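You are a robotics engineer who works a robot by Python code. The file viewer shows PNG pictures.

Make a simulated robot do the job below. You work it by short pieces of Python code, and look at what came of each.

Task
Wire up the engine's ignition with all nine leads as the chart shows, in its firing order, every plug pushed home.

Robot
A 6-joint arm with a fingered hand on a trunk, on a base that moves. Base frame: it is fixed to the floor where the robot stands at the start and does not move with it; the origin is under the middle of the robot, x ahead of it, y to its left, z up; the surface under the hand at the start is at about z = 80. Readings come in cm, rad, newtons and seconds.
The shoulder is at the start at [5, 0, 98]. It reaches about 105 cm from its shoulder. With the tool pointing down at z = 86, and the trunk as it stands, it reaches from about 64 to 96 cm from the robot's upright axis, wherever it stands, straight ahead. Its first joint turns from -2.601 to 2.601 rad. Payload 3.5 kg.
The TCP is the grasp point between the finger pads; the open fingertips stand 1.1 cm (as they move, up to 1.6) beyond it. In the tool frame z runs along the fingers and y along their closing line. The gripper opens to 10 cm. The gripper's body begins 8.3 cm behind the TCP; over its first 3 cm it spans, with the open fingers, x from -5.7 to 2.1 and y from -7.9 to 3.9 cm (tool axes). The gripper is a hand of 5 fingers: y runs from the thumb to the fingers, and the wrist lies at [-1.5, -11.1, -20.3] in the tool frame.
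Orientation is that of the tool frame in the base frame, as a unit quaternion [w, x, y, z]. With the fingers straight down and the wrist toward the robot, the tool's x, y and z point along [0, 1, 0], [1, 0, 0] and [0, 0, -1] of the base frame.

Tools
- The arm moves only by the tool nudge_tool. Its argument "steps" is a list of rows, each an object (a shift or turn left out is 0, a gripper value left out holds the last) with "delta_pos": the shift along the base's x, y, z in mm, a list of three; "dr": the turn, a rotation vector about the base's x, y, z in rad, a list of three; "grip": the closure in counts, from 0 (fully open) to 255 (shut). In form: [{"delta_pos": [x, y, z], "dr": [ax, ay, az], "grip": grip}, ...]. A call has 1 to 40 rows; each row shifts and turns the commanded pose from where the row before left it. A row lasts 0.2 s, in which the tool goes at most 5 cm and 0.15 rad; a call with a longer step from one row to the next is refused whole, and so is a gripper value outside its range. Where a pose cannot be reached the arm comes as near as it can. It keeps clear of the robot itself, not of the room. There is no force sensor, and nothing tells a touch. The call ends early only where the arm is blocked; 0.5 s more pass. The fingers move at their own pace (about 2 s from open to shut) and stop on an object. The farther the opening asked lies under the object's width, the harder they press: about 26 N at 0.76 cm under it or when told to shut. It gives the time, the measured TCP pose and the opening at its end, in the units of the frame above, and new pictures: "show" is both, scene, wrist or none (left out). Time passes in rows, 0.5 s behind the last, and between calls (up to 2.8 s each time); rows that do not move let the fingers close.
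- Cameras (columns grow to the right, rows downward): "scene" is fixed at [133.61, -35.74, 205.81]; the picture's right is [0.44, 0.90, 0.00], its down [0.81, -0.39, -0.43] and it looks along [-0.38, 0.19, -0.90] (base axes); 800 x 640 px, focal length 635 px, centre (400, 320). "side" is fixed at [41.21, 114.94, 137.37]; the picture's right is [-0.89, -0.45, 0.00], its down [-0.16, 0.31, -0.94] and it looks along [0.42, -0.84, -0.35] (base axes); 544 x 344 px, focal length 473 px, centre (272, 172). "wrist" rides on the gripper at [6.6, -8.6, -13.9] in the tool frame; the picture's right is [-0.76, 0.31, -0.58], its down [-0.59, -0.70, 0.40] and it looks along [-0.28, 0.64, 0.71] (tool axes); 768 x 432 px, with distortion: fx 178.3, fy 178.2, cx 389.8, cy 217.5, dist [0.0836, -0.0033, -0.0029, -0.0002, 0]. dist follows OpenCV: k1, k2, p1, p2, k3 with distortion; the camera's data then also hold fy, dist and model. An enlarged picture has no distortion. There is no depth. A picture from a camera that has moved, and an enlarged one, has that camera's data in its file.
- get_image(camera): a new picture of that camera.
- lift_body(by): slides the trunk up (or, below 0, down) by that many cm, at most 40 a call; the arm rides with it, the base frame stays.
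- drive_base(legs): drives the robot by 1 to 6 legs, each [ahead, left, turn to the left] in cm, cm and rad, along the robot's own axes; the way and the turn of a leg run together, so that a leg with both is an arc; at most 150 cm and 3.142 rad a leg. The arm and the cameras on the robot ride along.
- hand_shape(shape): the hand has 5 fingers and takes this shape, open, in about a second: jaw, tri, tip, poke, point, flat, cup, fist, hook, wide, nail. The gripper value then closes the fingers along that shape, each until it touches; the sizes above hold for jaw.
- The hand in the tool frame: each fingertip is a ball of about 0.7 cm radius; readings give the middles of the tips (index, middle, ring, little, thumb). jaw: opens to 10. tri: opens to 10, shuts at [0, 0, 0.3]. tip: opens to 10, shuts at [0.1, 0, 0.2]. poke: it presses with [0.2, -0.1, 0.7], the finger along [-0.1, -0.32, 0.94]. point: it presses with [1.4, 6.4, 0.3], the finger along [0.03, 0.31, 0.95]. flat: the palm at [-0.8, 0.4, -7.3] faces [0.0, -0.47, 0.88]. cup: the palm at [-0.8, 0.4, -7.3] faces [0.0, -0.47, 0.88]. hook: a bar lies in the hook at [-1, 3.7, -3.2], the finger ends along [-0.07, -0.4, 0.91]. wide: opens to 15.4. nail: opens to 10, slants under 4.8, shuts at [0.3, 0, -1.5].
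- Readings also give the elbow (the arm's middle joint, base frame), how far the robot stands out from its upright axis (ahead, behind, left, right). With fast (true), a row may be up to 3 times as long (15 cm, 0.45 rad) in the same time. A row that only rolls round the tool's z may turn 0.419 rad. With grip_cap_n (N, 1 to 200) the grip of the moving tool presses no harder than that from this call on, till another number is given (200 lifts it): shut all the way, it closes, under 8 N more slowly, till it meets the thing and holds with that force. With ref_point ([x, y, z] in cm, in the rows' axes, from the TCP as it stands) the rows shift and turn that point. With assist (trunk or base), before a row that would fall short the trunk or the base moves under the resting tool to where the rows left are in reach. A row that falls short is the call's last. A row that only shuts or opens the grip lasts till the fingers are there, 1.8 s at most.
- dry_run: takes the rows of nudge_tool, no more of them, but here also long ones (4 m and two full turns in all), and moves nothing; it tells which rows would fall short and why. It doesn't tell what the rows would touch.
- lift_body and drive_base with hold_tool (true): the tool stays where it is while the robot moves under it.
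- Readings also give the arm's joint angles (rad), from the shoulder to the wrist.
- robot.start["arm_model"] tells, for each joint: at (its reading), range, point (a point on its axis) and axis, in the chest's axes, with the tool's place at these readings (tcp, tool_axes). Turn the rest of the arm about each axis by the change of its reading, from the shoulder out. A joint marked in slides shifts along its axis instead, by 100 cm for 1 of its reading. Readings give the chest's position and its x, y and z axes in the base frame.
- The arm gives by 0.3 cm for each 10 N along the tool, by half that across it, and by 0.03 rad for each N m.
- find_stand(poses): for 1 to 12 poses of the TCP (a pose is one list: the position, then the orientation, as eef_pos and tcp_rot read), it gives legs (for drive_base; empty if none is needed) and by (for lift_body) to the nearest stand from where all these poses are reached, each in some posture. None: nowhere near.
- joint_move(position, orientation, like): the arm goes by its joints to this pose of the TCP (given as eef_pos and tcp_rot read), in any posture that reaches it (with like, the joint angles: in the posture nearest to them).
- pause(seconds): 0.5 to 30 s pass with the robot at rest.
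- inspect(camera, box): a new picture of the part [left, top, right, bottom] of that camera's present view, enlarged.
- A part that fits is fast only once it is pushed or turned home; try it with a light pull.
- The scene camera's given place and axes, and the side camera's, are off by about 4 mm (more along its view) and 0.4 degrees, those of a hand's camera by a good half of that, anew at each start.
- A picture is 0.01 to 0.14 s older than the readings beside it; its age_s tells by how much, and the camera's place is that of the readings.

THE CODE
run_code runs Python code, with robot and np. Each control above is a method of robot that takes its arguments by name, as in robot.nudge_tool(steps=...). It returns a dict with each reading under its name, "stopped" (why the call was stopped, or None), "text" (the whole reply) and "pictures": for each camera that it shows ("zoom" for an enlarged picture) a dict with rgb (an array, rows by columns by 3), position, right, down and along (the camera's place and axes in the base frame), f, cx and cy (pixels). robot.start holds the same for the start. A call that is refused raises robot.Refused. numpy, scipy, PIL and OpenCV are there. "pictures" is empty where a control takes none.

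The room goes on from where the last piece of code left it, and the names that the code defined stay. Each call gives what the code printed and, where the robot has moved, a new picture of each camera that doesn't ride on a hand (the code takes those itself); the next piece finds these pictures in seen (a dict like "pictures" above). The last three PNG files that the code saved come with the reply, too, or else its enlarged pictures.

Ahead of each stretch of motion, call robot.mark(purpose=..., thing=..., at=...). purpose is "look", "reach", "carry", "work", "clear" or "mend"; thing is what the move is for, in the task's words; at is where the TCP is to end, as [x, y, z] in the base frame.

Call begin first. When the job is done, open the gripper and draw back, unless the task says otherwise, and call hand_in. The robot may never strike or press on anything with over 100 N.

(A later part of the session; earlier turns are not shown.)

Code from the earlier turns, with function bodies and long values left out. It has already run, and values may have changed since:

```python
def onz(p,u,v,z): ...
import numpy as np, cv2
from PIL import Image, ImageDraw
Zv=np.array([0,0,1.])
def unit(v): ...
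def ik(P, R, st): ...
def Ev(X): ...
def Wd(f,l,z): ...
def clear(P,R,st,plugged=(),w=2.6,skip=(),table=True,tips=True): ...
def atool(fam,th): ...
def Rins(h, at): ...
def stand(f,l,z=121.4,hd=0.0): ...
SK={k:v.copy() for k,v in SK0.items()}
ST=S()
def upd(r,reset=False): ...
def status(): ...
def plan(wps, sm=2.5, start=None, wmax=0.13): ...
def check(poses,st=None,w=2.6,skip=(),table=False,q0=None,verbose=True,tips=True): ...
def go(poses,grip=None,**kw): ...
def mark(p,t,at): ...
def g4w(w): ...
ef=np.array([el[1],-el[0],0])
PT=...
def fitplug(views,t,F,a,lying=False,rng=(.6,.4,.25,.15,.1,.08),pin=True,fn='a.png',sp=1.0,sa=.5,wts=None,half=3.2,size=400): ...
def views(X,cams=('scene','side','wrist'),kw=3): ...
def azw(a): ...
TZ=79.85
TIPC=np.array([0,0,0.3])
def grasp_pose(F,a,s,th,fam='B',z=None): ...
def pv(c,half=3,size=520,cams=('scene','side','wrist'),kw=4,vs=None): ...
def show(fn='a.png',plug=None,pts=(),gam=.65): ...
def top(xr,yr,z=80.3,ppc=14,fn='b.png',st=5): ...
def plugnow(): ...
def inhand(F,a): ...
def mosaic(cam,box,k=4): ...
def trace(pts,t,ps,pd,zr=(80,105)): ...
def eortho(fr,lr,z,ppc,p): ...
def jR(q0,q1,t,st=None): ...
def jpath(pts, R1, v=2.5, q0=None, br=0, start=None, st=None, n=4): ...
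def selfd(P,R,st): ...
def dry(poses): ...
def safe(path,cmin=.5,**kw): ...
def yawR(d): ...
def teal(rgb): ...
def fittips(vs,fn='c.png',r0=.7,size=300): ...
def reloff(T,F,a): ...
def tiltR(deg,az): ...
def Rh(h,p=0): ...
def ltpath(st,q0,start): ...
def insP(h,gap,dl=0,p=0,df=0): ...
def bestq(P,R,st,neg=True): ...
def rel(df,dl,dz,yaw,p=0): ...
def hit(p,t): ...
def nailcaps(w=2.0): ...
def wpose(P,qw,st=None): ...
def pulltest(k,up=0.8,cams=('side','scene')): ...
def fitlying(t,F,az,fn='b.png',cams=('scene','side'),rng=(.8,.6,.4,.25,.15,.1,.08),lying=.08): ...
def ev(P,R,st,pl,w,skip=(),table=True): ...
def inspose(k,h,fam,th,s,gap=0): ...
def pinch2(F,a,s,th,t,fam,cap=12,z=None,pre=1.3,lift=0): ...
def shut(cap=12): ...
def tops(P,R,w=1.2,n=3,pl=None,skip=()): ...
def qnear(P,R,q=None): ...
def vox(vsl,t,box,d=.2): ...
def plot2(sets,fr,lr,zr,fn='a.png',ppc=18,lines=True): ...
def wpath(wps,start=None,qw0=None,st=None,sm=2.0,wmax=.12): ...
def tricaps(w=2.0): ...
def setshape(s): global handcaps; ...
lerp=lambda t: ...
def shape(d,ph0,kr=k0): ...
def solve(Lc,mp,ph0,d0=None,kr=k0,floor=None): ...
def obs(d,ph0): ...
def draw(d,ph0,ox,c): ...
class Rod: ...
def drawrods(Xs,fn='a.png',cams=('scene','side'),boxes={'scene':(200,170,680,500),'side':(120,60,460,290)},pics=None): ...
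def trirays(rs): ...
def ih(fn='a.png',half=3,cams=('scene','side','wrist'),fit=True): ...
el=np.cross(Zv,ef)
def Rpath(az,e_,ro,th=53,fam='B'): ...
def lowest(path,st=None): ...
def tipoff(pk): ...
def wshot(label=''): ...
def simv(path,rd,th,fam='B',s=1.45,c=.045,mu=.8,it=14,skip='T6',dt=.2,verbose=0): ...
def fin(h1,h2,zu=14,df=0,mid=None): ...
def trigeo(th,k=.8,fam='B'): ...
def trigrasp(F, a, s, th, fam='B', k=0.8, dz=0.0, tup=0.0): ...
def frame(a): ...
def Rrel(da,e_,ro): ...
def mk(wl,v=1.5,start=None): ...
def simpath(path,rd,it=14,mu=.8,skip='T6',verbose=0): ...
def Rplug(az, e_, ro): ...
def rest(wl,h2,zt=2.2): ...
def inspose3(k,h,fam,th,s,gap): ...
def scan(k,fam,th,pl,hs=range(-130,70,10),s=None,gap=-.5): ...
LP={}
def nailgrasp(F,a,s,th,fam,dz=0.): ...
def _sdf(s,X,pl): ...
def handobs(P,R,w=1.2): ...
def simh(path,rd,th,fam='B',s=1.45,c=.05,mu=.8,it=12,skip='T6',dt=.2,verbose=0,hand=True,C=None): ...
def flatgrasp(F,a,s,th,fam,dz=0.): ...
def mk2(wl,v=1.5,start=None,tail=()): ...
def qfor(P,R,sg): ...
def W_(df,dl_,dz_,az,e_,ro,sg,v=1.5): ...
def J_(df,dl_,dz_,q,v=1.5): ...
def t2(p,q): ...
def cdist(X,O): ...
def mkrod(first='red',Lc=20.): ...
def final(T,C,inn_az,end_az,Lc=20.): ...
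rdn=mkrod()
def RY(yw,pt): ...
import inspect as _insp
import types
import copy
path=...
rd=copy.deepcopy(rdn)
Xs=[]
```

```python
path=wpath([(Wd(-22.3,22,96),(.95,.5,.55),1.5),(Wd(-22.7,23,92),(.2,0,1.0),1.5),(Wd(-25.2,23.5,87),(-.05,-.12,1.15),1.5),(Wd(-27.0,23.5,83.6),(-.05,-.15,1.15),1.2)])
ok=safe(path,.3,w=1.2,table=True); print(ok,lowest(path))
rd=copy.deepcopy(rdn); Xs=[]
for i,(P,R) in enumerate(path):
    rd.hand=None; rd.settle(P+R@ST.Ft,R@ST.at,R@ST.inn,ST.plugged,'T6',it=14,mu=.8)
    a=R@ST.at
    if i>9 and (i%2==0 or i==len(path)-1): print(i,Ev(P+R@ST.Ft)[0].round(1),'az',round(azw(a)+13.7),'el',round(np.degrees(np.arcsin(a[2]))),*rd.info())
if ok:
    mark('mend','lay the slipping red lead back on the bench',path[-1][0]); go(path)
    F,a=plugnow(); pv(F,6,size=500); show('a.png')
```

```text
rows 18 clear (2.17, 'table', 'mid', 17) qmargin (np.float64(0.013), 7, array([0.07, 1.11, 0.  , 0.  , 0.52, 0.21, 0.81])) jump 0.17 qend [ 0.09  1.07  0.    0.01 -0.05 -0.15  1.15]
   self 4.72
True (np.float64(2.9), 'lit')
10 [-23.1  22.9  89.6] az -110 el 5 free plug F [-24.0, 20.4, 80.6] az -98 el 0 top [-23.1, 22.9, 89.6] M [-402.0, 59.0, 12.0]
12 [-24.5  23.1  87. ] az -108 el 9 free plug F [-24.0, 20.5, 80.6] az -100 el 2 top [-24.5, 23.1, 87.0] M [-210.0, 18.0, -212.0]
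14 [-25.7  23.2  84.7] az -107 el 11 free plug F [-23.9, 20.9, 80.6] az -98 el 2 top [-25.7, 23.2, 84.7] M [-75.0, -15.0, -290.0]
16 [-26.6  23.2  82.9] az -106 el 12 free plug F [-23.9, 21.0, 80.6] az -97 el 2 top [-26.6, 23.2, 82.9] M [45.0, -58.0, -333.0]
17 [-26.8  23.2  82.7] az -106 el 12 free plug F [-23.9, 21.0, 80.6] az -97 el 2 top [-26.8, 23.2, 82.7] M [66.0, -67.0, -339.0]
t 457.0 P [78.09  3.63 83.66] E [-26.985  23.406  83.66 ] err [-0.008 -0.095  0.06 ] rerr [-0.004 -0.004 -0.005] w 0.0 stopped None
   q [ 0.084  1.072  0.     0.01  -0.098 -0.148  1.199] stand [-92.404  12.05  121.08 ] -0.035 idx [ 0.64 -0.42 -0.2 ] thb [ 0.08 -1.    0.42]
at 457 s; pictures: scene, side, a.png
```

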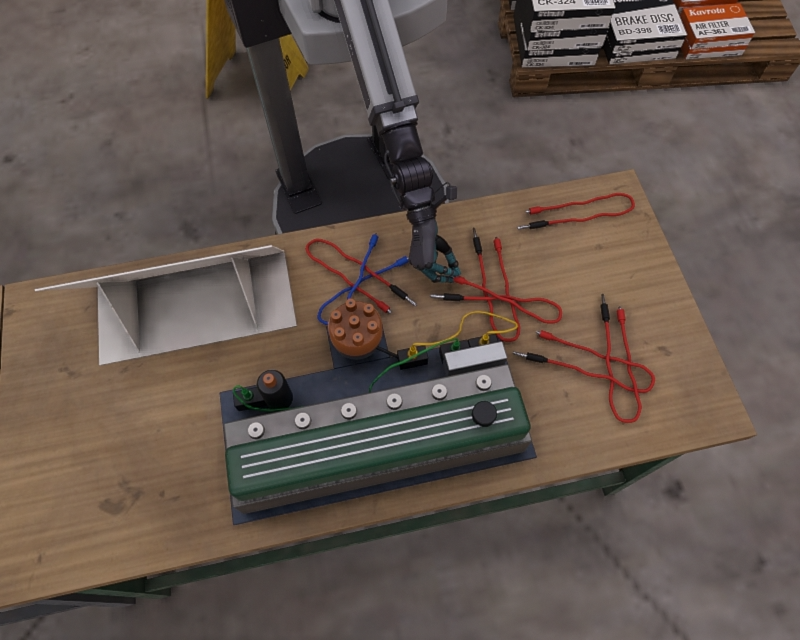

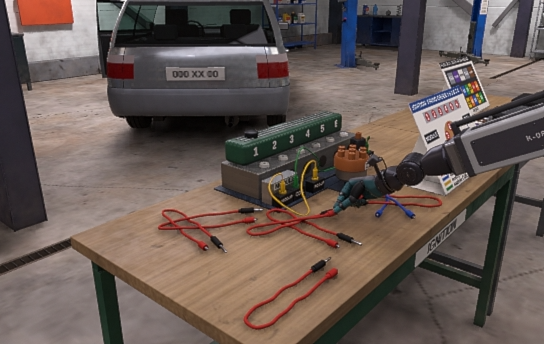

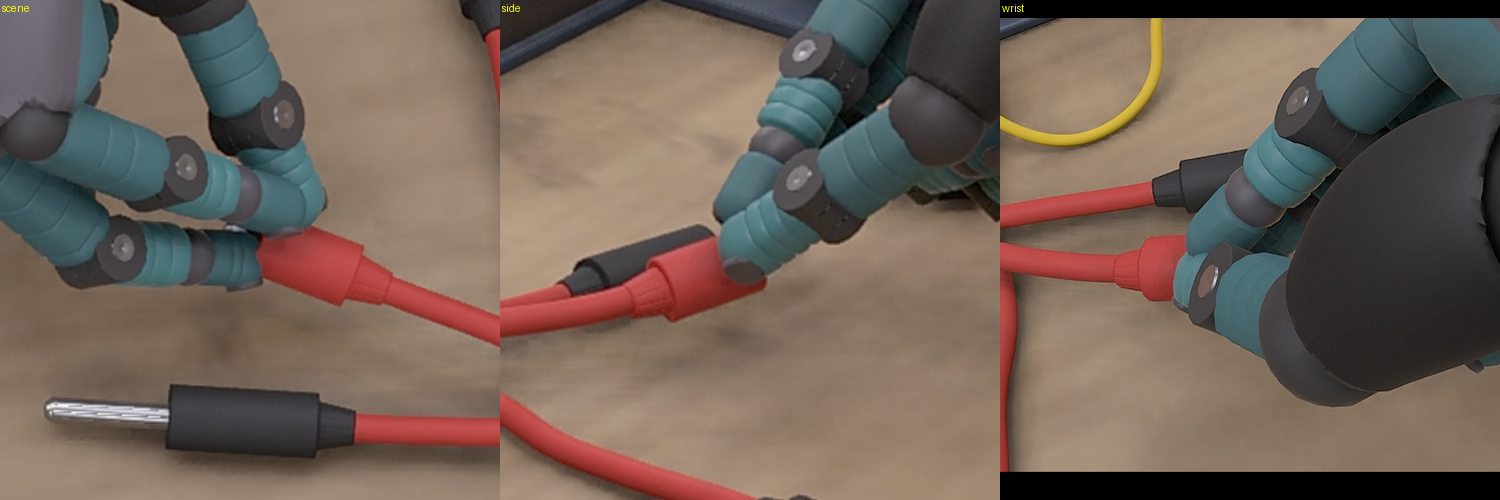

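```python
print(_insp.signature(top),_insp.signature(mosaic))
ps=mosaic('scene',(400,230,600,370),k=5); Image.fromarray(ps['rgb']).save('a.png')
pd=mosaic('side',(220,170,380,260),k=6); Image.fromarray(pd['rgb']).save('b.png')
```

```text
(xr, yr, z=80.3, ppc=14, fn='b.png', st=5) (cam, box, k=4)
at 457 s; pictures: a.png, b.png
```

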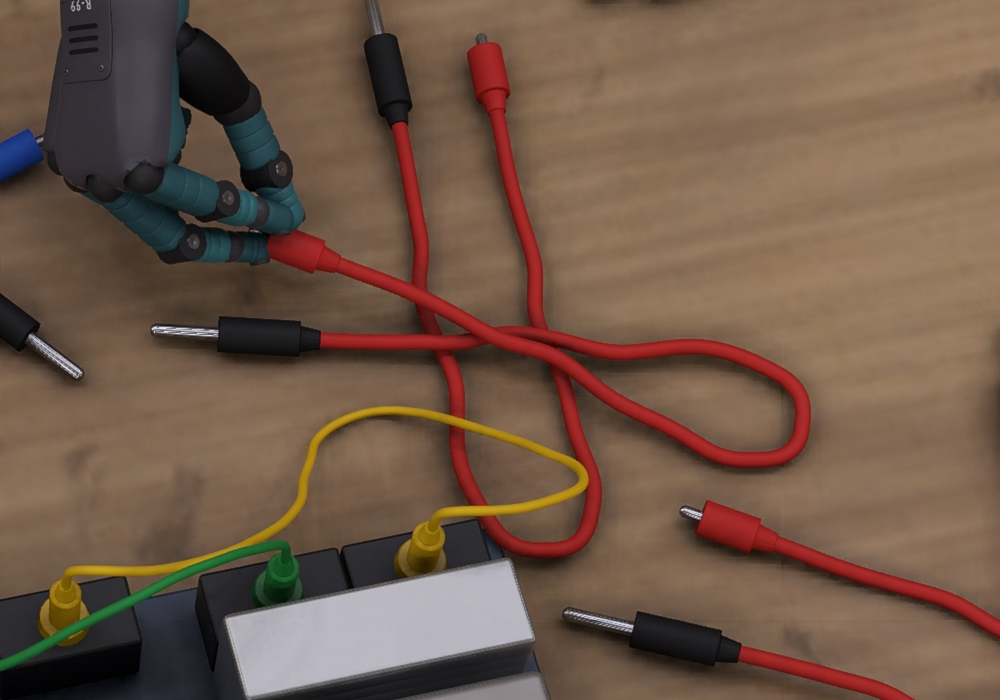

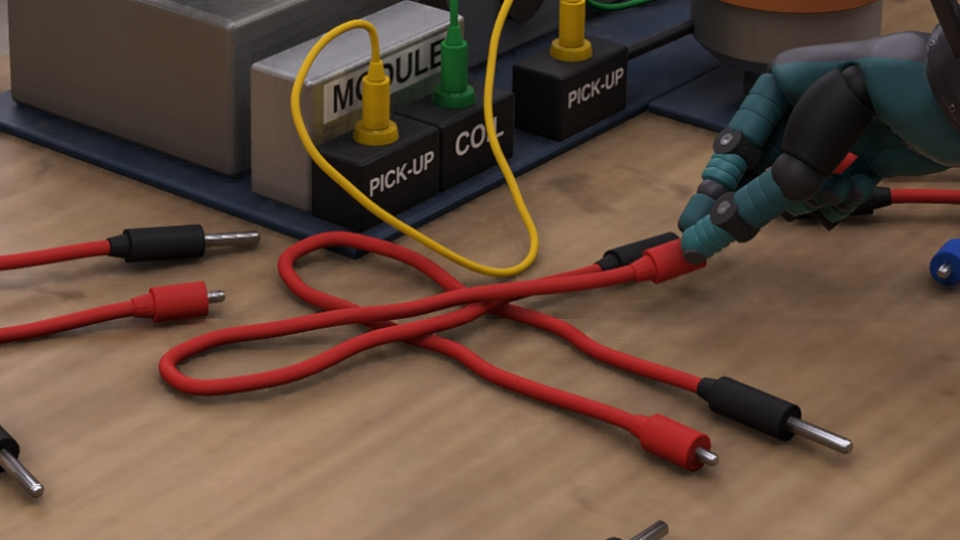

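```python
Fb,ab,ims=fitlying('black',onz(ps,219,335,TZ+.8)[:2],-114)
for pts in ([(385,411),(318,442),(305,490),(470,428),(583,470)],):
    trace(pts,'yellow',ps,pd,zr=(80,95))
for u,v in [(340,265),(490,338),(620,400),(750,460),(803,410),(700,347),(520,333),(400,342),(700,518),(635,625),(535,550)]: print((u,v),Ev(onz(ps,u,v,80.6))[0].round(1))
F,a=plugnow(); print(Ev(F),azw(a)+13.7)
vs=views(F-a*1.2,kw=3.5); F2,a2,info,ims=fitplug(vs,'red',F,a,fn='a.png'); print(Ev(F2),azw(a2)+13.7,np.degrees(np.arcsin(a2[2])),info)
```

```text
black [80.525  0.078 80.593] E [-23.787  20.523  80.593] az eng -105.0 el -0.3 [('scene', 66, 0.02), ('side', 15, 0.0)]
(385, 411) [[-18.8, 26.8, 80.2], [-14.6, 24.6, 89.7]]
(318, 442) [[-18.1, 23.6, 80.0], [-17.6, 23.4, 81.0], [-14.1, 21.7, 89.1]]
(305, 490) [[-14.6, 21.8, 83.2], [-13.7, 21.4, 85.4], [-13.4, 21.3, 86.1]]
(470, 428) [[-16.4, 29.7, 82.1]]
(583, 470) [[-11.6, 32.5, 86.7], [-10.6, 31.8, 89.1]]
(340, 265) [-26.   26.6  80.6]
(490, 338) [-21.1  32.2  80.6]
(620, 400) [-16.9  36.8  80.6]
(750, 460) [-13.   41.5  80.6]
(803, 410) [-14.8  44.5  80.6]
(700, 347) [-18.7  41.   80.6]
(520, 333) [-21.   33.5  80.6]
(400, 342) [-21.7  28.2  80.6]
(700, 518) [-10.8  38.5  80.6]
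(635, 625) [-6.7 34.4 80.6]
(535, 550) [-10.9  31.2  80.6]
[[-26.784  23.155  82.668]] -106.25232335968701
[[-27.059  23.385  82.646]] -120.37044951303825 11.704140709602187 [('scene', 16, 0.037), ('side', 20, 0.002), ('wrist', 16, 0.034)]
at 457 s; pictures: b.png, a.png
```

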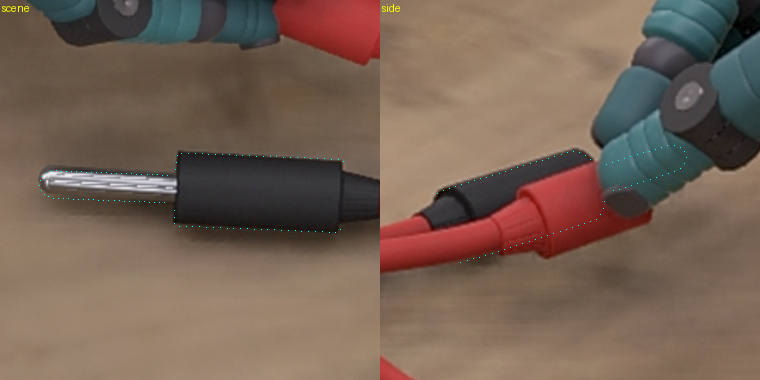

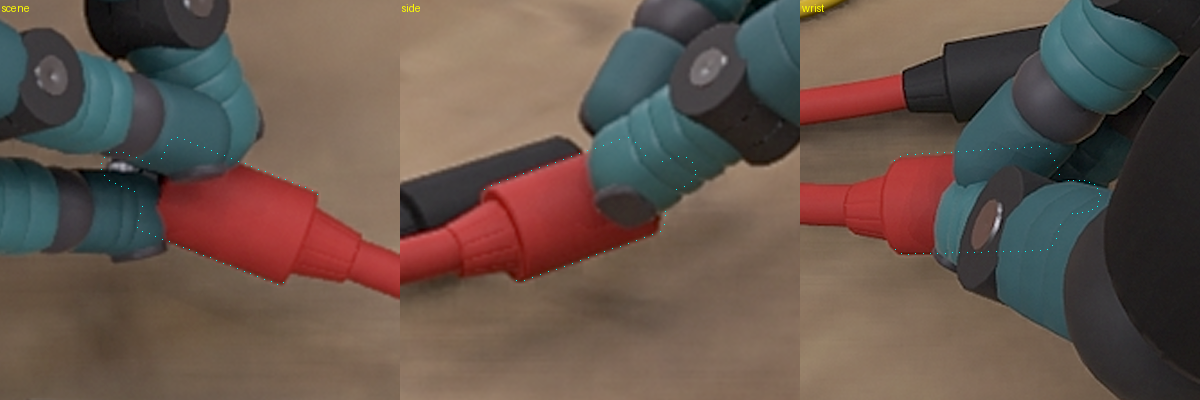

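```python
ST.Ft=ST.Rc.T@(F2-ST.Pc); ST.at=ST.Rc.T@a2
qw=qnear(ST.Pc,ST.Rc)[4:] if len(qnear(ST.Pc,ST.Rc))==7 else qnear(ST.Pc,ST.Rc); print(qw)
P0=ST.Pc.copy()
path=wpath([(P0+1.5*ef+1.3*Zv,qw,1.2),(P0+5.8*ef-.6*el+1.3*Zv,qw,1.2),(P0+7.0*ef-.9*el+.2*Zv,qw,1.0)])
ok=safe(path,.3,w=1.2,table=True); print(ok,lowest(path)); P,R=path[-1]; print(Ev(P+R@ST.Ft),azw(R@ST.at)+13.7)
if ok:
    mark('mend','uncross the legs of the red lead and set it down',path[-1][0]); go(path)
    r=robot.nudge_tool(steps=[{'grip':g4w(4.0)}]); upd(r); status()
    ps=mosaic('scene',(400,230,600,370),k=5); Image.fromarray(ps['rgb']).save('a.png')
    F,a=plugnow(); pv(F,6,size=500); show('b.png')
```

```text
[-0.051 -0.15   1.152]
rows 9 clear (2.38, 'table', 'mid', 0) qmargin (np.float64(0.058), 0, array([ 0.09,  1.08,  0.  ,  0.01, -0.05, -0.15,  1.15])) jump 0.05 qend [ 0.11  1.12  0.    0.07 -0.05 -0.15  1.15]
   self 5.9
True (np.float64(2.9), 'lit')
[[-20.02   22.49   82.844]] -122.18453932220673
t 459.1 P [84.72  1.28 83.71] E [-19.99   22.673  83.71 ] err [ 0.027  0.069 -0.09 ] rerr [-0.001 -0.008 -0.002] w 0.0 stopped None
   q [ 0.11   1.115  0.     0.07  -0.084 -0.147  1.185] stand [-92.392  12.042 121.08 ] -0.035 idx [ 0.7  -0.13 -0.09] thb [ 0.05 -1.13  0.53]
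t 461.2 P [84.74  1.28 83.74] E [-19.97   22.678  83.74 ] err [ 0.047  0.069 -0.06 ] rerr [-0.004 -0.004 -0.003] w 3.96 stopped None
   q [ 0.11   1.115  0.     0.07  -0.089 -0.147  1.192] stand [-92.395  12.052 121.08 ] -0.035 idx [0.74 2.66 0.36] thb [ 0.04 -2.81  0.26]
at 461 s; pictures: scene, side, a.png, b.png
```

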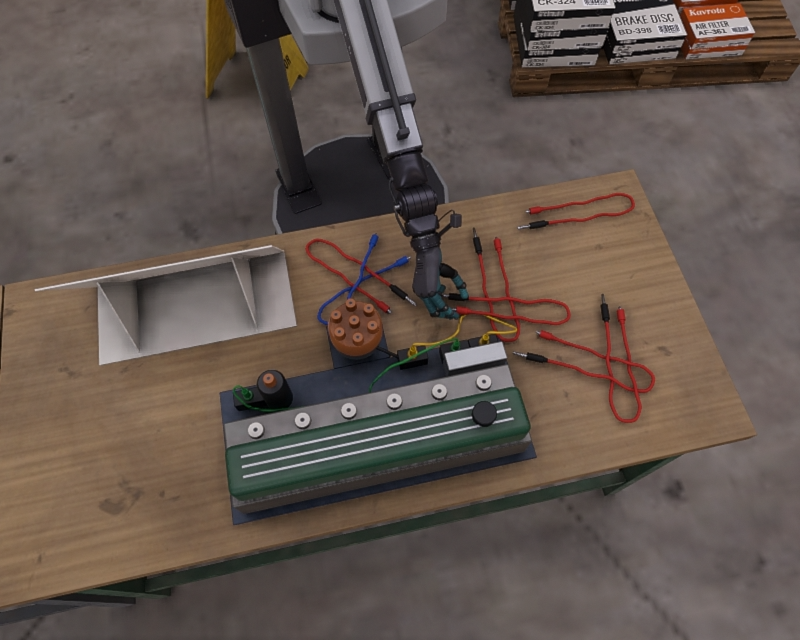

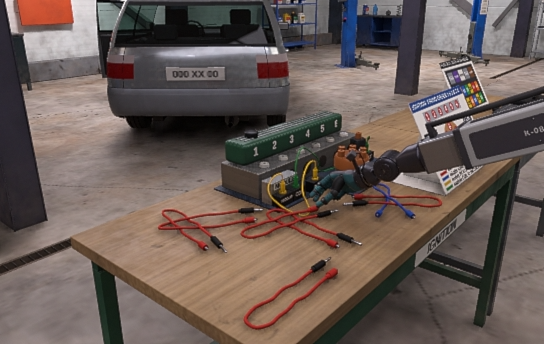

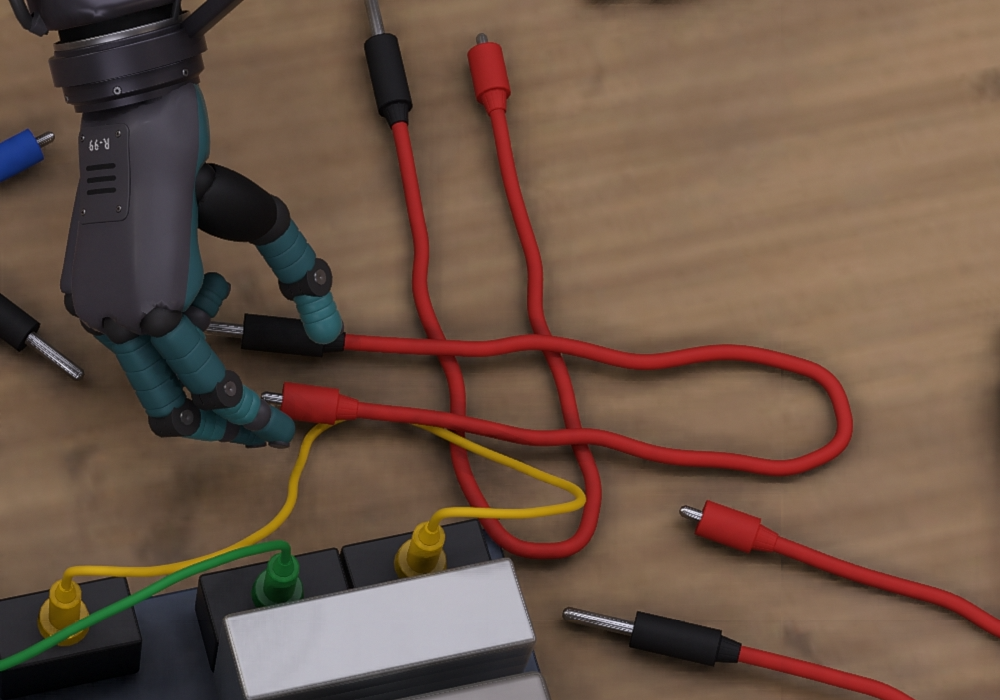

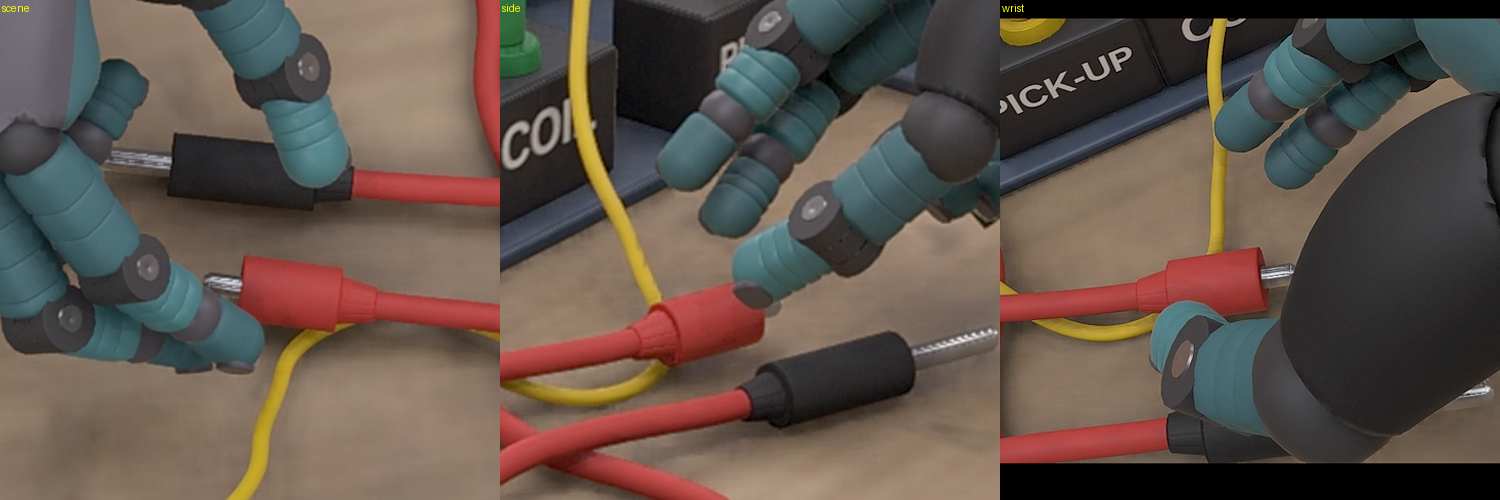

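```python
setshape('tip')
Fb,ab,ims=fitlying('black',onz(ps,244,333,TZ+.8)[:2],-119,fn='b.png')
Fr,ar,ims=fitlying('red',onz(ps,283,400,82)[:2],-119,fn='a.png',lying=2.)
az0=azw(ab)+13.7
def seq(L,st=None):
    st=st or ST.st
    for P,R in L:
        qs=ik(P,R,st); print(Ev(P)[0].round(1),qs[0][[0,1,3]].round(2),qs[0][4:].round(2),qs[1][4:].round(2),'self',round(selfd(P,R,st),1),clear(P,R,st,ST.plugged,w=1.6,tips=False))
Pg,Rg=grasp_pose(Fb,ab,2.3,53)
L=[(Pg,Rg)]+[(Pg+Zv*dz,Rpath(az0+da,e_,ro)) for dz,da,e_,ro in [(2,5,-3,20),(4,15,-10,45),(6,30,-20,75),(8,55,-35,95),(10,90,-50,110),(13,130,-65,120)]]
for h in(-15,-30,-45):
    for th in (45,72): R=Rins(h,atool('B',th)); L.append((SK['C2']+Zv*(6.3 if th>50 else 10),R))
seq(L)
```

```text
black [80.838  1.135 80.617] E [-23.729  21.624  80.617] az eng -109.4 el -0.8 [('scene', 28, 0.016), ('side', 45, 0.024)]
red [84.768  0.92  81.11 ] E [-19.858  22.334  81.11 ] az eng -108.8 el 1.1 [('scene', 32, 0.025), ('side', 24, 0.024)]
[-22.9  24.   80.8] [-0.25  1.19  0.23] [-1.08 -1.41  0.79] [ 2.06  1.41 -2.35] self 6.0 (0.8, 'table', 'thb')
[-22.9  24.   82.8] [-0.29  1.13  0.19] [-1.36 -1.35  1.13] [ 1.78  1.35 -2.02] self 6.6 (1.88, 'table', 'thb')
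[-22.9  24.   84.8] [-0.31  1.05  0.16] [-1.69 -1.31  1.64] [ 1.45  1.31 -1.5 ] self 7.0 (2.23, 'table', 'cam')
[-22.9  24.   86.8] [-0.29  0.97  0.15] [-1.97 -1.39  2.26] [ 1.17  1.39 -0.88] self 6.8 (-0.27, 'table', 'boom')
[-22.9  24.   88.8] [-0.23  0.95  0.1 ] [-2.11 -1.17  2.77] [ 1.03  1.17 -0.37] self 6.2 (2.08, 'table', 'boom')
[-22.9  24.   90.8] [-0.03  0.99  0.03] [-2.59 -0.64 -2.9 ] [0.55 0.64 0.24] self 5.4 (7.86, 'table', 'boom')
[-22.9  24.   93.8] [0.25 1.16 0.03] [ 1.77 -0.52 -1.12] [-1.37  0.52  2.03] self 4.3 (10.26, 'pMC', 'mid')
[ 0.  13.2 99.9] [0.01 1.47 0.29] [-0.97 -1.27  2.52] [ 2.17  1.27 -0.63] self 6.5 (4.92, 'cover', 'thb')
[ 0.  13.2 96.2] [0.05 1.5  0.36] [-0.71 -1.53  2.13] [ 2.43  1.53 -1.01] self 6.8 (2.26, 'cover', 'thb')
[ 0.  13.2 99.9] [-0.01  1.47  0.34] [-0.97 -1.5   2.67] [ 2.17  1.5  -0.47] self 6.1 (4.52, 'cover', 'thb')
[ 0.  13.2 96.2] [0.05 1.5  0.4 ] [-0.68 -1.7   2.33] [ 2.46  1.7  -0.81] self 6.4 (1.68, 'cover', 'thb')
[ 0.  13.2 99.9] [-0.02  1.48  0.39] [-0.94 -1.72  2.82] [ 2.2   1.72 -0.32] self 5.6 (4.2, 'cover', 'thb')
[ 0.  13.2 96.2] [0.05 1.5  0.43] [-0.62 -1.86  2.54] [ 2.52  1.86 -0.6 ] self 5.9 (1.21, 'cover', 'thb')
at 461 s; pictures: b.png, a.png
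```

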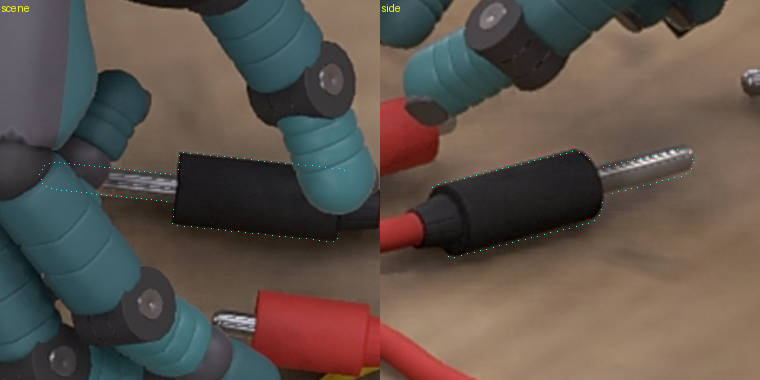

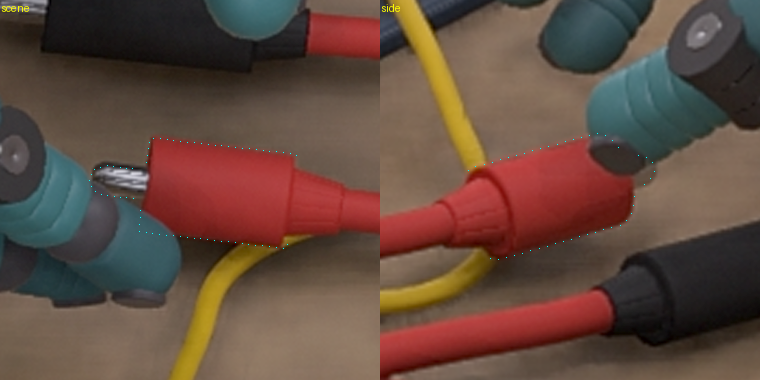

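```python
for st in (ST.st,stand(-80,12,121.1,-.035),stand(-80,24,121.1,-.035)):
    print(st)
    L=[(Pg,Rg)]+[(Pg+Zv*dz,Rpath(az0+da,e_,-ro)) for dz,da,e_,ro in [(2,5,-3,20),(4,15,-10,45),(6,30,-20,75),(8,55,-35,95),(10,90,-50,110),(13,130,-65,120)]]
    for h in(-15,-30,-45):
        for th in (45,72): R=Rins(h,atool('B',th)); L.append((SK['C2']+Zv*(6.3 if th>50 else 10),R))
    seq(L,st)
```

```text
(11.84, 7.9, -0.03500670571172068, 121.08)
[-22.9  24.   80.8] [-0.25  1.19  0.23] [-1.08 -1.41  0.79] [ 2.06  1.41 -2.35] self 6.0 (0.8, 'table', 'thb')
[-22.9  24.   82.8] [-0.2   1.27  0.23] [-0.82 -1.41  0.39] [ 2.32  1.41 -2.75] self 5.2 (2.54, 'table', 'idx')
[-22.9  24.   84.8] [-0.13  1.34  0.25] [-0.51 -1.49 -0.14] [2.63 1.49 3.  ] self 3.7 (3.81, 'table', 'idx')
[-22.9  24.   86.8] [-0.09  1.37  0.3 ] [-0.33 -1.73 -0.77] [2.81 1.73 2.37] self -0.7 (4.13, 'pMP', 'lit')
[-22.9  24.   88.8] [-0.13  1.37  0.3 ] [-0.37 -1.85 -1.46] [2.77 1.85 1.68] self -3.8 (6.14, 'table', 'mid')
[-22.9  24.   90.8] [-0.21  1.36  0.24] [-0.6  -1.78 -2.26] [2.54 1.78 0.89] self 1.9 (8.56, 'table', 'rng')
[-22.9  24.   93.8] [-0.24  1.37  0.14] [-0.8  -1.47 -3.05] [2.34 1.47 0.09] self 5.0 (11.45, 'pMP', 'thb')
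[ 0.  13.2 99.9] [0.01 1.47 0.29] [-0.97 -1.27  2.52] [ 2.17  1.27 -0.63] self 6.5 (4.92, 'cover', 'thb')
[ 0.  13.2 96.2] [0.05 1.5  0.36] [-0.71 -1.53  2.13] [ 2.43  1.53 -1.01] self 6.8 (2.26, 'cover', 'thb')
[ 0.  13.2 99.9] [-0.01  1.47  0.34] [-0.97 -1.5   2.67] [ 2.17  1.5  -0.47] self 6.1 (4.52, 'cover', 'thb')
[ 0.  13.2 96.2] [0.05 1.5  0.4 ] [-0.68 -1.7   2.33] [ 2.46  1.7  -0.81] self 6.4 (1.68, 'cover', 'thb')
[ 0.  13.2 99.9] [-0.02  1.48  0.39] [-0.94 -1.72  2.82] [ 2.2   1.72 -0.32] self 5.6 (4.2, 'cover', 'thb')
[ 0.  13.2 96.2] [0.05 1.5  0.43] [-0.62 -1.86  2.54] [ 2.52  1.86 -0.6 ] self 5.9 (1.21, 'cover', 'thb')
(np.float64(23.87828057762284), np.float64(4.948514431246547), -0.035, 121.1)
[-22.9  24.   80.8] [-0.35  1.12  0.13] [-1.05 -1.46  0.89] [ 2.09  1.46 -2.25] self 6.2 (0.8, 'table', 'thb')
[-22.9  24.   82.8] [-0.28  1.21  0.12] [-0.81 -1.43  0.49] [ 2.33  1.43 -2.65] self 5.4 (2.54, 'table', 'idx')
[-22.9  24.   84.8] [-0.2   1.3   0.14] [-0.5  -1.48 -0.06] [2.64 1.48 3.08] self 3.9 (3.81, 'table', 'idx')
[-22.9  24.   86.8] [-0.15  1.33  0.18] [-0.31 -1.71 -0.7 ] [2.83 1.71 2.44] self -0.4 (4.13, 'pMP', 'lit')
[-22.9  24.   88.8] [-0.19  1.34  0.19] [-0.34 -1.84 -1.38] [2.81 1.84 1.76] self -4.0 (6.14, 'table', 'mid')
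[-22.9  24.   90.8] [-0.29  1.33  0.13] [-0.56 -1.8  -2.16] [2.58 1.8  0.98] self 1.2 (8.56, 'table', 'rng')
[-22.9  24.   93.8] [-0.34  1.33  0.03] [-0.79 -1.52 -2.95] [2.35 1.52 0.19] self 4.7 (11.45, 'pMP', 'thb')
[ 0.  13.2 99.9] [-0.03  1.45  0.17] [-0.98 -1.29  2.55] [ 2.16  1.29 -0.59] self 6.5 (4.92, 'cover', 'thb')
[ 0.  13.2 96.2] [0.02 1.49 0.24] [-0.71 -1.54  2.16] [ 2.43  1.54 -0.98] self 6.8 (2.26, 'cover', 'thb')
[ 0.  13.2 99.9] [-0.05  1.46  0.22] [-0.97 -1.53  2.71] [ 2.17  1.53 -0.43] self 6.1 (4.52, 'cover', 'thb')
[ 0.  13.2 96.2] [0.02 1.49 0.27] [-0.67 -1.71  2.36] [ 2.47  1.71 -0.78] self 6.4 (1.68, 'cover', 'thb')
[ 0.  13.2 99.9] [-0.06  1.46  0.27] [-0.93 -1.75  2.85] [ 2.21  1.75 -0.29] self 5.5 (4.2, 'cover', 'thb')
[ 0.  13.2 96.2] [0.03 1.49 0.31] [-0.61 -1.86  2.57] [ 2.53  1.86 -0.58] self 5.9 (1.21, 'cover', 'thb')
(np.float64(26.686860693396937), np.float64(16.61521395310269), -0.035, 121.1)
[-22.9  24.   80.8] [-0.15  1.08  0.08] [-1.14 -1.28  0.85] [ 2.    1.28 -2.3 ] self 6.2 (0.8, 'table', 'thb')
[-22.9  24.   82.8] [-0.08  1.19  0.08] [-0.86 -1.27  0.38] [ 2.28  1.27 -2.76] self 5.3 (2.54, 'table', 'idx')
[-22.9  24.   84.8] [0.   1.28 0.1 ] [-0.53 -1.37 -0.22] [2.61 1.37 2.92] self 3.7 (3.81, 'table', 'idx')
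[-22.9  24.   86.8] [0.03 1.32 0.15] [-0.37 -1.64 -0.87] [2.77 1.64 2.27] self -0.9 (4.13, 'pMP', 'lit')
[-22.9  24.   88.8] [-0.01  1.32  0.15] [-0.42 -1.77 -1.55] [2.72 1.77 1.59] self -2.7 (6.14, 'table', 'mid')
[-22.9  24.   90.8] [-0.1   1.31  0.09] [-0.63 -1.67 -2.31] [2.51 1.67 0.83] self 2.4 (8.56, 'table', 'rng')
[-22.9  24.   93.8] [-0.11  1.3  -0.02] [-0.83 -1.34 -3.09] [2.32 1.34 0.05] self 5.2 (11.45, 'pMP', 'thb')
[ 0.  13.2 99.9] [0.16 1.45 0.16] [-0.96 -1.13  2.45] [ 2.18  1.13 -0.7 ] self 6.7 (4.92, 'cover', 'thb')
[ 0.  13.2 96.2] [0.19 1.48 0.23] [-0.71 -1.43  2.04] [ 2.43  1.43 -1.11] self 6.9 (2.26, 'cover', 'thb')
[ 0.  13.2 99.9] [0.12 1.45 0.2 ] [-0.98 -1.38  2.61] [ 2.16  1.38 -0.53] self 6.3 (4.52, 'cover', 'thb')
[ 0.  13.2 96.2] [0.18 1.49 0.26] [-0.7  -1.61  2.24] [ 2.44  1.61 -0.9 ] self 6.6 (1.68, 'cover', 'thb')
[ 0.  13.2 99.9] [0.11 1.46 0.25] [-0.96 -1.61  2.76] [ 2.18  1.61 -0.38] self 5.9 (4.2, 'cover', 'thb')
[ 0.  13.2 96.2] [0.18 1.49 0.3 ] [-0.65 -1.77  2.44] [ 2.49  1.77 -0.7 ] self 6.2 (1.21, 'cover', 'thb')
at 461 s; pictures: none, as the robot has not moved
```

```python
import time
src='''
def lyingrod(first,F,a,inner,Lc=20.):
    rd=mkrod(first,Lc); rd.hand=None; rd.settle(F,a,inner,ST.plugged,'T6',it=30,mu=.8); return rd
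def simq(path,rd,th,s,c=.02,fam='B',inn=(0,1,0),mu=.8,it=10,skip='C2',verbose=3,dt=.2,tail=0,keep=None):
    rd=copy.deepcopy(rd); sg=1 if fam=='B' else -1; L=list(path)+[path[-1]]*tail; lo=th
    for i,(P,R) in enumerate(L):
        rd.hand=handobs(P,R); at=atool(fam,th); rd.settle(P+R@(TIPC+s*at),R@at,R@np.array(inn,float),ST.plugged,skip,it=it,mu=mu)
        Mt=R.T@rd.M; My=Mt[1]*sg; th+=np.clip(c*My*dt,-4,4); a=R@at; lo=min(lo,th)
        if verbose and (i%verbose==0 or i==len(L)-1):
            z=R[:,2]; hd=unit(z-Zv*z[2]); tilt=np.degrees(np.arctan2(a@hd,-a[2]))
            print('%2d'%i,Ev(P)[0].round(1),'h %4.0f zel %3.0f'%(azw(z)+13.7,-np.degrees(np.arcsin(z[2]))),'My %5.0f th %5.1f el %3.0f tilt %4.0f'%(My,th,np.degrees(np.arcsin(a[2])),tilt),'U',Ev(rd.X[13])[0].round(0),'foot',Ev(rd.X[-1])[0].round(0))
            if keep is not None: keep.append(rd.X.copy())
    return th,lo,rd
'''
open('lib19.py','w').write(src); exec(src)
st1=stand(-80,16,121.1,-.035)
Pg,Rg=grasp_pose(Fb,ab,2.3,53); rd0=lyingrod('black',Fb,ab,Rg[:,1]); print(rd0.info())
qg=ik(Pg,Rg,st1)[0][4:]; print(qg)
def Rz(h,zel): return Rins(h,atool('B',zel))
def qq(P,R,st,sg=-1): return ik(P,R,st)[0 if sg<0 else 1][4:]
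Pa=Wd(-21,22,93); Pb=Wd(-17,19,100); Pc_=Wd(-6,15,101)
for P,R in((Pa,Rz(-20,35)),(Pb,Rz(-20,25)),(Pc_,Rz(-25,60))): print(ik(P,R,st1)[0].round(2))
path=wpath([(Pg+Zv*3.5,qg+[0,0,.45],1.5),(Pa,qq(Pa,Rz(-20,35),st1),2),(Pb,qq(Pb,Rz(-20,25),st1),2)],start=Pg,qw0=qg,st=st1,wmax=.135)
print(len(path),lowest(path,st1)); t0=time.time(); K=[]
r=simq(path,rd0,53,2.3,tail=22,verbose=2,keep=K); print(time.time()-t0); drawrods(K[::3])
```

```text
('free plug F', [-19.1, 21.2, 80.6], 'az', -109, 'el', 3, 'top', [-22.2, 25.9, 80.7], 'M', [-80.0, 28.0, -0.0])
[-1.08  -1.404  0.88 ]
[-0.28  1.21  0.    0.02 -1.12 -1.41  3.07]
[-0.21  1.29  0.    0.02 -1.27 -1.37  3.1 ]
[ 0.    1.52  0.    0.17 -0.81 -1.57  2.41]
24 (np.float64(3.4), 'cam')
 0 [-22.9  24.   81.1] h -109 zel  39 My  -128 th  52.5 el  -2 tilt   88 U [-12.  45.  80.] foot [-19.  20.  81.]
 2 [-22.9  24.   82.7] h -107 zel  47 My  -359 th  50.1 el  -9 tilt   81 U [-11.  44.  80.] foot [-20.  20.  81.]
 4 [-22.8  24.   84.4] h -101 zel  56 My  -483 th  46.3 el -17 tilt   72 U [-9. 43. 83.] foot [-20.  20.  81.]
 6 [-22.6  23.7  85.7] h  -89 zel  62 My  -487 th  42.4 el -25 tilt   60 U [-6. 40. 87.] foot [-20.  20.  80.]
 8 [-22.3  23.4  87. ] h  -70 zel  66 My  -533 th  38.3 el -33 tilt   34 U [-3. 37. 91.] foot [-20.  20.  80.]
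10 [-22.   23.1  88.2] h  -48 zel  64 My  -521 th  34.1 el -42 tilt   -2 U [-2. 33. 96.] foot [-19.  21.  80.]
12 [-21.8  22.8  89.5] h  -33 zel  59 My  -538 th  29.9 el -51 tilt  -19 U [ -2.  28. 100.] foot [-19.  23.  81.]
14 [-21.5  22.5  90.7] h  -25 zel  51 My  -462 th  26.1 el -61 tilt  -21 U [ -4.  22. 106.] foot [-17.  21.  84.]
16 [-21.2  22.2  92. ] h  -21 zel  42 My  -383 th  22.9 el -70 tilt  -18 U [ -8.  16. 110.] foot [-18.  19.  87.]
18 [-20.6  21.7  93.7] h  -20 zel  34 My  -278 th  20.4 el -77 tilt  -13 U [-14.  11. 113.] foot [-19.  18.  89.]
20 [-18.8  20.4  96.8] h  -20 zel  30 My  -226 th  18.5 el -80 tilt  -10 U [-14.  10. 117.] foot [-17.  17.  92.]
22 [-17.2  19.2  99.6] h  -20 zel  26 My  -179 th  17.0 el -82 tilt   -8 U [-14.   9. 120.] foot [-16.  16.  95.]
24 [-17.  19. 100.] h  -20 zel  25 My  -198 th  15.5 el -81 tilt   -9 U [-13.   8. 120.] foot [-16.  16.  95.]
26 [-17.  19. 100.] h  -20 zel  25 My  -231 th  13.7 el -80 tilt  -10 U [-12.   8. 120.] foot [-15.  16.  95.]
28 [-17.  19. 100.] h  -20 zel  25 My  -268 th  11.7 el -78 tilt  -12 U [-10.   8. 119.] foot [-15.  16.  95.]
30 [-17.  19. 100.] h  -20 zel  25 My  -307 th   9.3 el -75 tilt  -15 U [ -9.   8. 119.] foot [-15.  16.  95.]
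32 [-17.  19. 100.] h  -20 zel  25 My  -349 th   6.6 el -73 tilt  -17 U [ -8.   7. 118.] foot [-15.  16.  94.]
34 [-17.  19. 100.] h  -20 zel  25 My  -390 th   3.5 el -70 tilt  -20 U [ -6.   7. 117.] foot [-14.  15.  94.]
36 [-17.  19. 100.] h  -20 zel  25 My  -429 th   0.2 el -67 tilt  -23 U [ -4.   7. 116.] foot [-14.  15.  93.]
38 [-17.  19. 100.] h  -20 zel  25 My  -465 th  -3.5 el -63 tilt  -27 U [ -3.   7. 114.] foot [-14.  15.  92.]
40 [-17.  19. 100.] h  -20 zel  25 My  -498 th  -7.4 el -60 tilt  -30 U [ -2.   7. 113.] foot [-14.  15.  91.]
42 [-17.  19. 100.] h  -20 zel  25 My  -526 th -11.5 el -56 tilt  -34 U [ -0.   7. 112.] foot [-14.  15.  91.]
44 [-17.  19. 100.] h  -20 zel  25 My  -549 th -15.9 el -51 tilt  -39 U [  1.   7. 110.] foot [-14.  15.  90.]
45 [-17.  19. 100.] h  -20 zel  25 My  -559 th -18.1 el -49 tilt  -41 U [  1.   7. 109.] foot [-14.  15.  89.]
5.293109178543091
at 461 s; pictures: a.png
```

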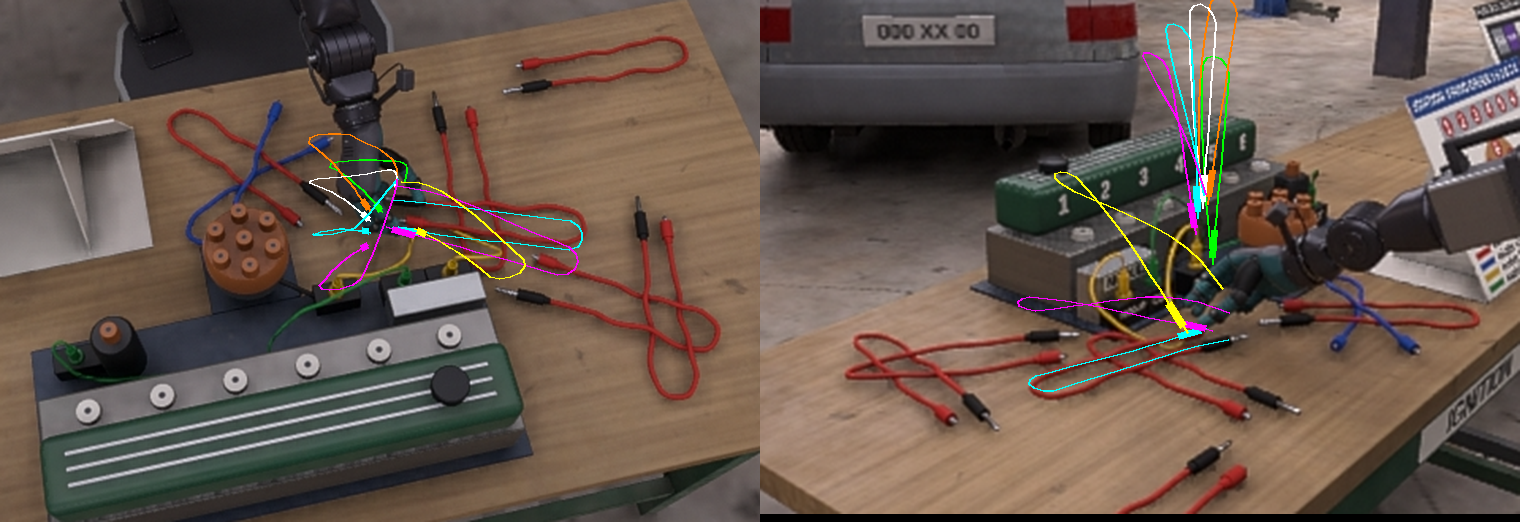

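```python
def mkp(wl,Pg,az0,th=53,v=2.0,wmax=.14,Rg=None,sm=1.5):
    C=Pg+Rpath(az0,0,0,th)@TIPC
    W=[]
    for df,dl_,dz_,da,e_,ro in wl:
        R=Rpath(az0+da,e_,ro,th); W.append((C+df*ef+dl_*el+dz_*Zv-R@TIPC,R,v))
    return W
def pinfo(path,st,q0):
    print(check(path,st=st,w=1.6,table=True,q0=q0,tips=False)[:3],'low',lowest(path,st),'self',round(min(selfd(P,R,st) for P,R in path),1))
qg=ik(Pg,Rg,st1)[1]
W=mkp([(.3,0,1.6,-2,2,15),(1,0,3.5,-5,0,38),(2,0,5.5,-6,-10,62),(3,0,7.5,-4,-24,85),(3.5,0,10.5,0,-42,100),(3,0,14,0,-62,115)],Pg,az0)
W+=[(Wd(-17,20,99),Rz(-20,40),2),(Wd(-6,15,101),Rz(-25,55),1.0)]
path=plan(W,start=(Pg,Rg),sm=1.5,wmax=.14); pinfo(path,st1,qg)
K=[]; r=simq(path,rd0,53,2.3,tail=14,verbose=2,keep=K); drawrods(K[::3])
```

```text
rows 36 clear (-0.28, 'table', 'boom', 10) qmargin (np.float64(-0.067), 16, array([-0.31,  1.2 ,  0.  ,  0.18,  1.91,  2.07, -0.39])) jump 0.15 qend [-0.01  1.5   0.    0.16  2.28  1.53 -0.66]
(-0.28, np.float64(-0.067), np.float64(0.14762166902856344)) low (np.float64(-0.3), 'boom') self 5.1
 0 [-22.8  24.   81.1] h -108 zel  37 My   -93 th  52.6 el  -0 tilt   90 U [-12.  45.  80.] foot [-19.  20.  81.]
 2 [-22.5  24.   82.6] h  -99 zel  33 My  -110 th  51.8 el   2 tilt   93 U [-12.  45.  80.] foot [-19.  20.  81.]
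 4 [-22.1  24.   83.9] h  -91 zel  30 My  -123 th  50.8 el   2 tilt   92 U [-12.  45.  81.] foot [-19.  21.  81.]
 6 [-21.6  24.1  85.1] h  -85 zel  27 My  -258 th  49.2 el  -2 tilt   87 U [-9. 44. 81.] foot [-19.  20.  81.]
 8 [-21.   24.1  86.3] h  -79 zel  25 My  -284 th  46.9 el  -8 tilt   79 U [-7. 43. 83.] foot [-19.  20.  80.]
10 [-20.4  24.1  87.5] h  -75 zel  23 My  -179 th  45.2 el -17 tilt   66 U [-6. 43. 89.] foot [-18.  22.  80.]
12 [-19.9  24.1  89.1] h  -72 zel  23 My   -77 th  44.4 el -28 tilt   50 U [-7. 42. 96.] foot [-17.  25.  80.]
14 [-19.6  24.   91.2] h  -68 zel  27 My    14 th  44.3 el -42 tilt   33 U [ -9.  41. 104.] foot [-18.  26.  84.]
16 [-19.9  24.   93.4] h  -68 zel  32 My    69 th  44.8 el -56 tilt   20 U [-12.  37. 111.] foot [-18.  27.  89.]
18 [-19.6  23.4  95.5] h  -60 zel  38 My    87 th  45.4 el -68 tilt   11 U [-17.  31. 117.] foot [-20.  25.  92.]
20 [-18.3  21.7  97.3] h  -40 zel  41 My    94 th  46.2 el -79 tilt    6 U [-22.  23. 120.] foot [-19.  22.  94.]
22 [-16.9  20.   98.9] h  -22 zel  40 My   147 th  47.2 el -84 tilt    6 U [-24.  14. 120.] foot [-19.  18.  95.]
24 [-15.2  19.2  99.3] h  -21 zel  43 My   122 th  48.3 el -85 tilt    5 U [-22.  12. 120.] foot [-17.  17.  95.]
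26 [-13.4  18.4  99.7] h  -21 zel  45 My    87 th  49.0 el -86 tilt    4 U [-19.  11. 121.] foot [-15.  16.  95.]
28 [-11.6  17.5 100. ] h  -22 zel  47 My    44 th  49.5 el -88 tilt    2 U [-16.  10. 121.] foot [-13.  15.  96.]
30 [ -9.8  16.7 100.3] h  -23 zel  50 My    -8 th  49.5 el -90 tilt   -0 U [-13.   8. 122.] foot [-11.  14.  96.]
32 [ -8.   15.9 100.6] h  -24 zel  52 My   -70 th  49.1 el -87 tilt   -3 U [ -9.   7. 122.] foot [-9. 13. 96.]
34 [ -6.3  15.1 100.9] h  -25 zel  55 My  -138 th  48.1 el -84 tilt   -6 U [ -5.   5. 122.] foot [-6. 12. 97.]
36 [ -6.  15. 101.] h  -25 zel  55 My  -177 th  46.8 el -82 tilt   -8 U [ -4.   5. 122.] foot [-6. 12. 96.]
38 [ -6.  15. 101.] h  -25 zel  55 My  -208 th  45.2 el -81 tilt   -9 U [ -3.   4. 121.] foot [-6. 12. 96.]
40 [ -6.  15. 101.] h  -25 zel  55 My  -243 th  43.3 el -79 tilt  -11 U [ -1.   4. 121.] foot [-5. 11. 96.]
42 [ -6.  15. 101.] h  -25 zel  55 My  -280 th  41.1 el -77 tilt  -13 U [ -0.   3. 120.] foot [-5. 11. 96.]
44 [ -6.  15. 101.] h  -25 zel  55 My  -320 th  38.6 el -75 tilt  -15 U [  1.   3. 120.] foot [-5. 11. 95.]
46 [ -6.  15. 101.] h  -25 zel  55 My  -361 th  35.8 el -72 tilt  -18 U [  3.   3. 119.] foot [-4. 11. 95.]
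48 [ -6.  15. 101.] h  -25 zel  55 My  -401 th  32.7 el -69 tilt  -21 U [  4.   2. 118.] foot [-4. 11. 94.]
49 [ -6.  15. 101.] h  -25 zel  55 My  -421 th  31.0 el -68 tilt  -22 U [  5.   2. 117.] foot [-4. 11. 94.]
at 461 s; pictures: a.png
```

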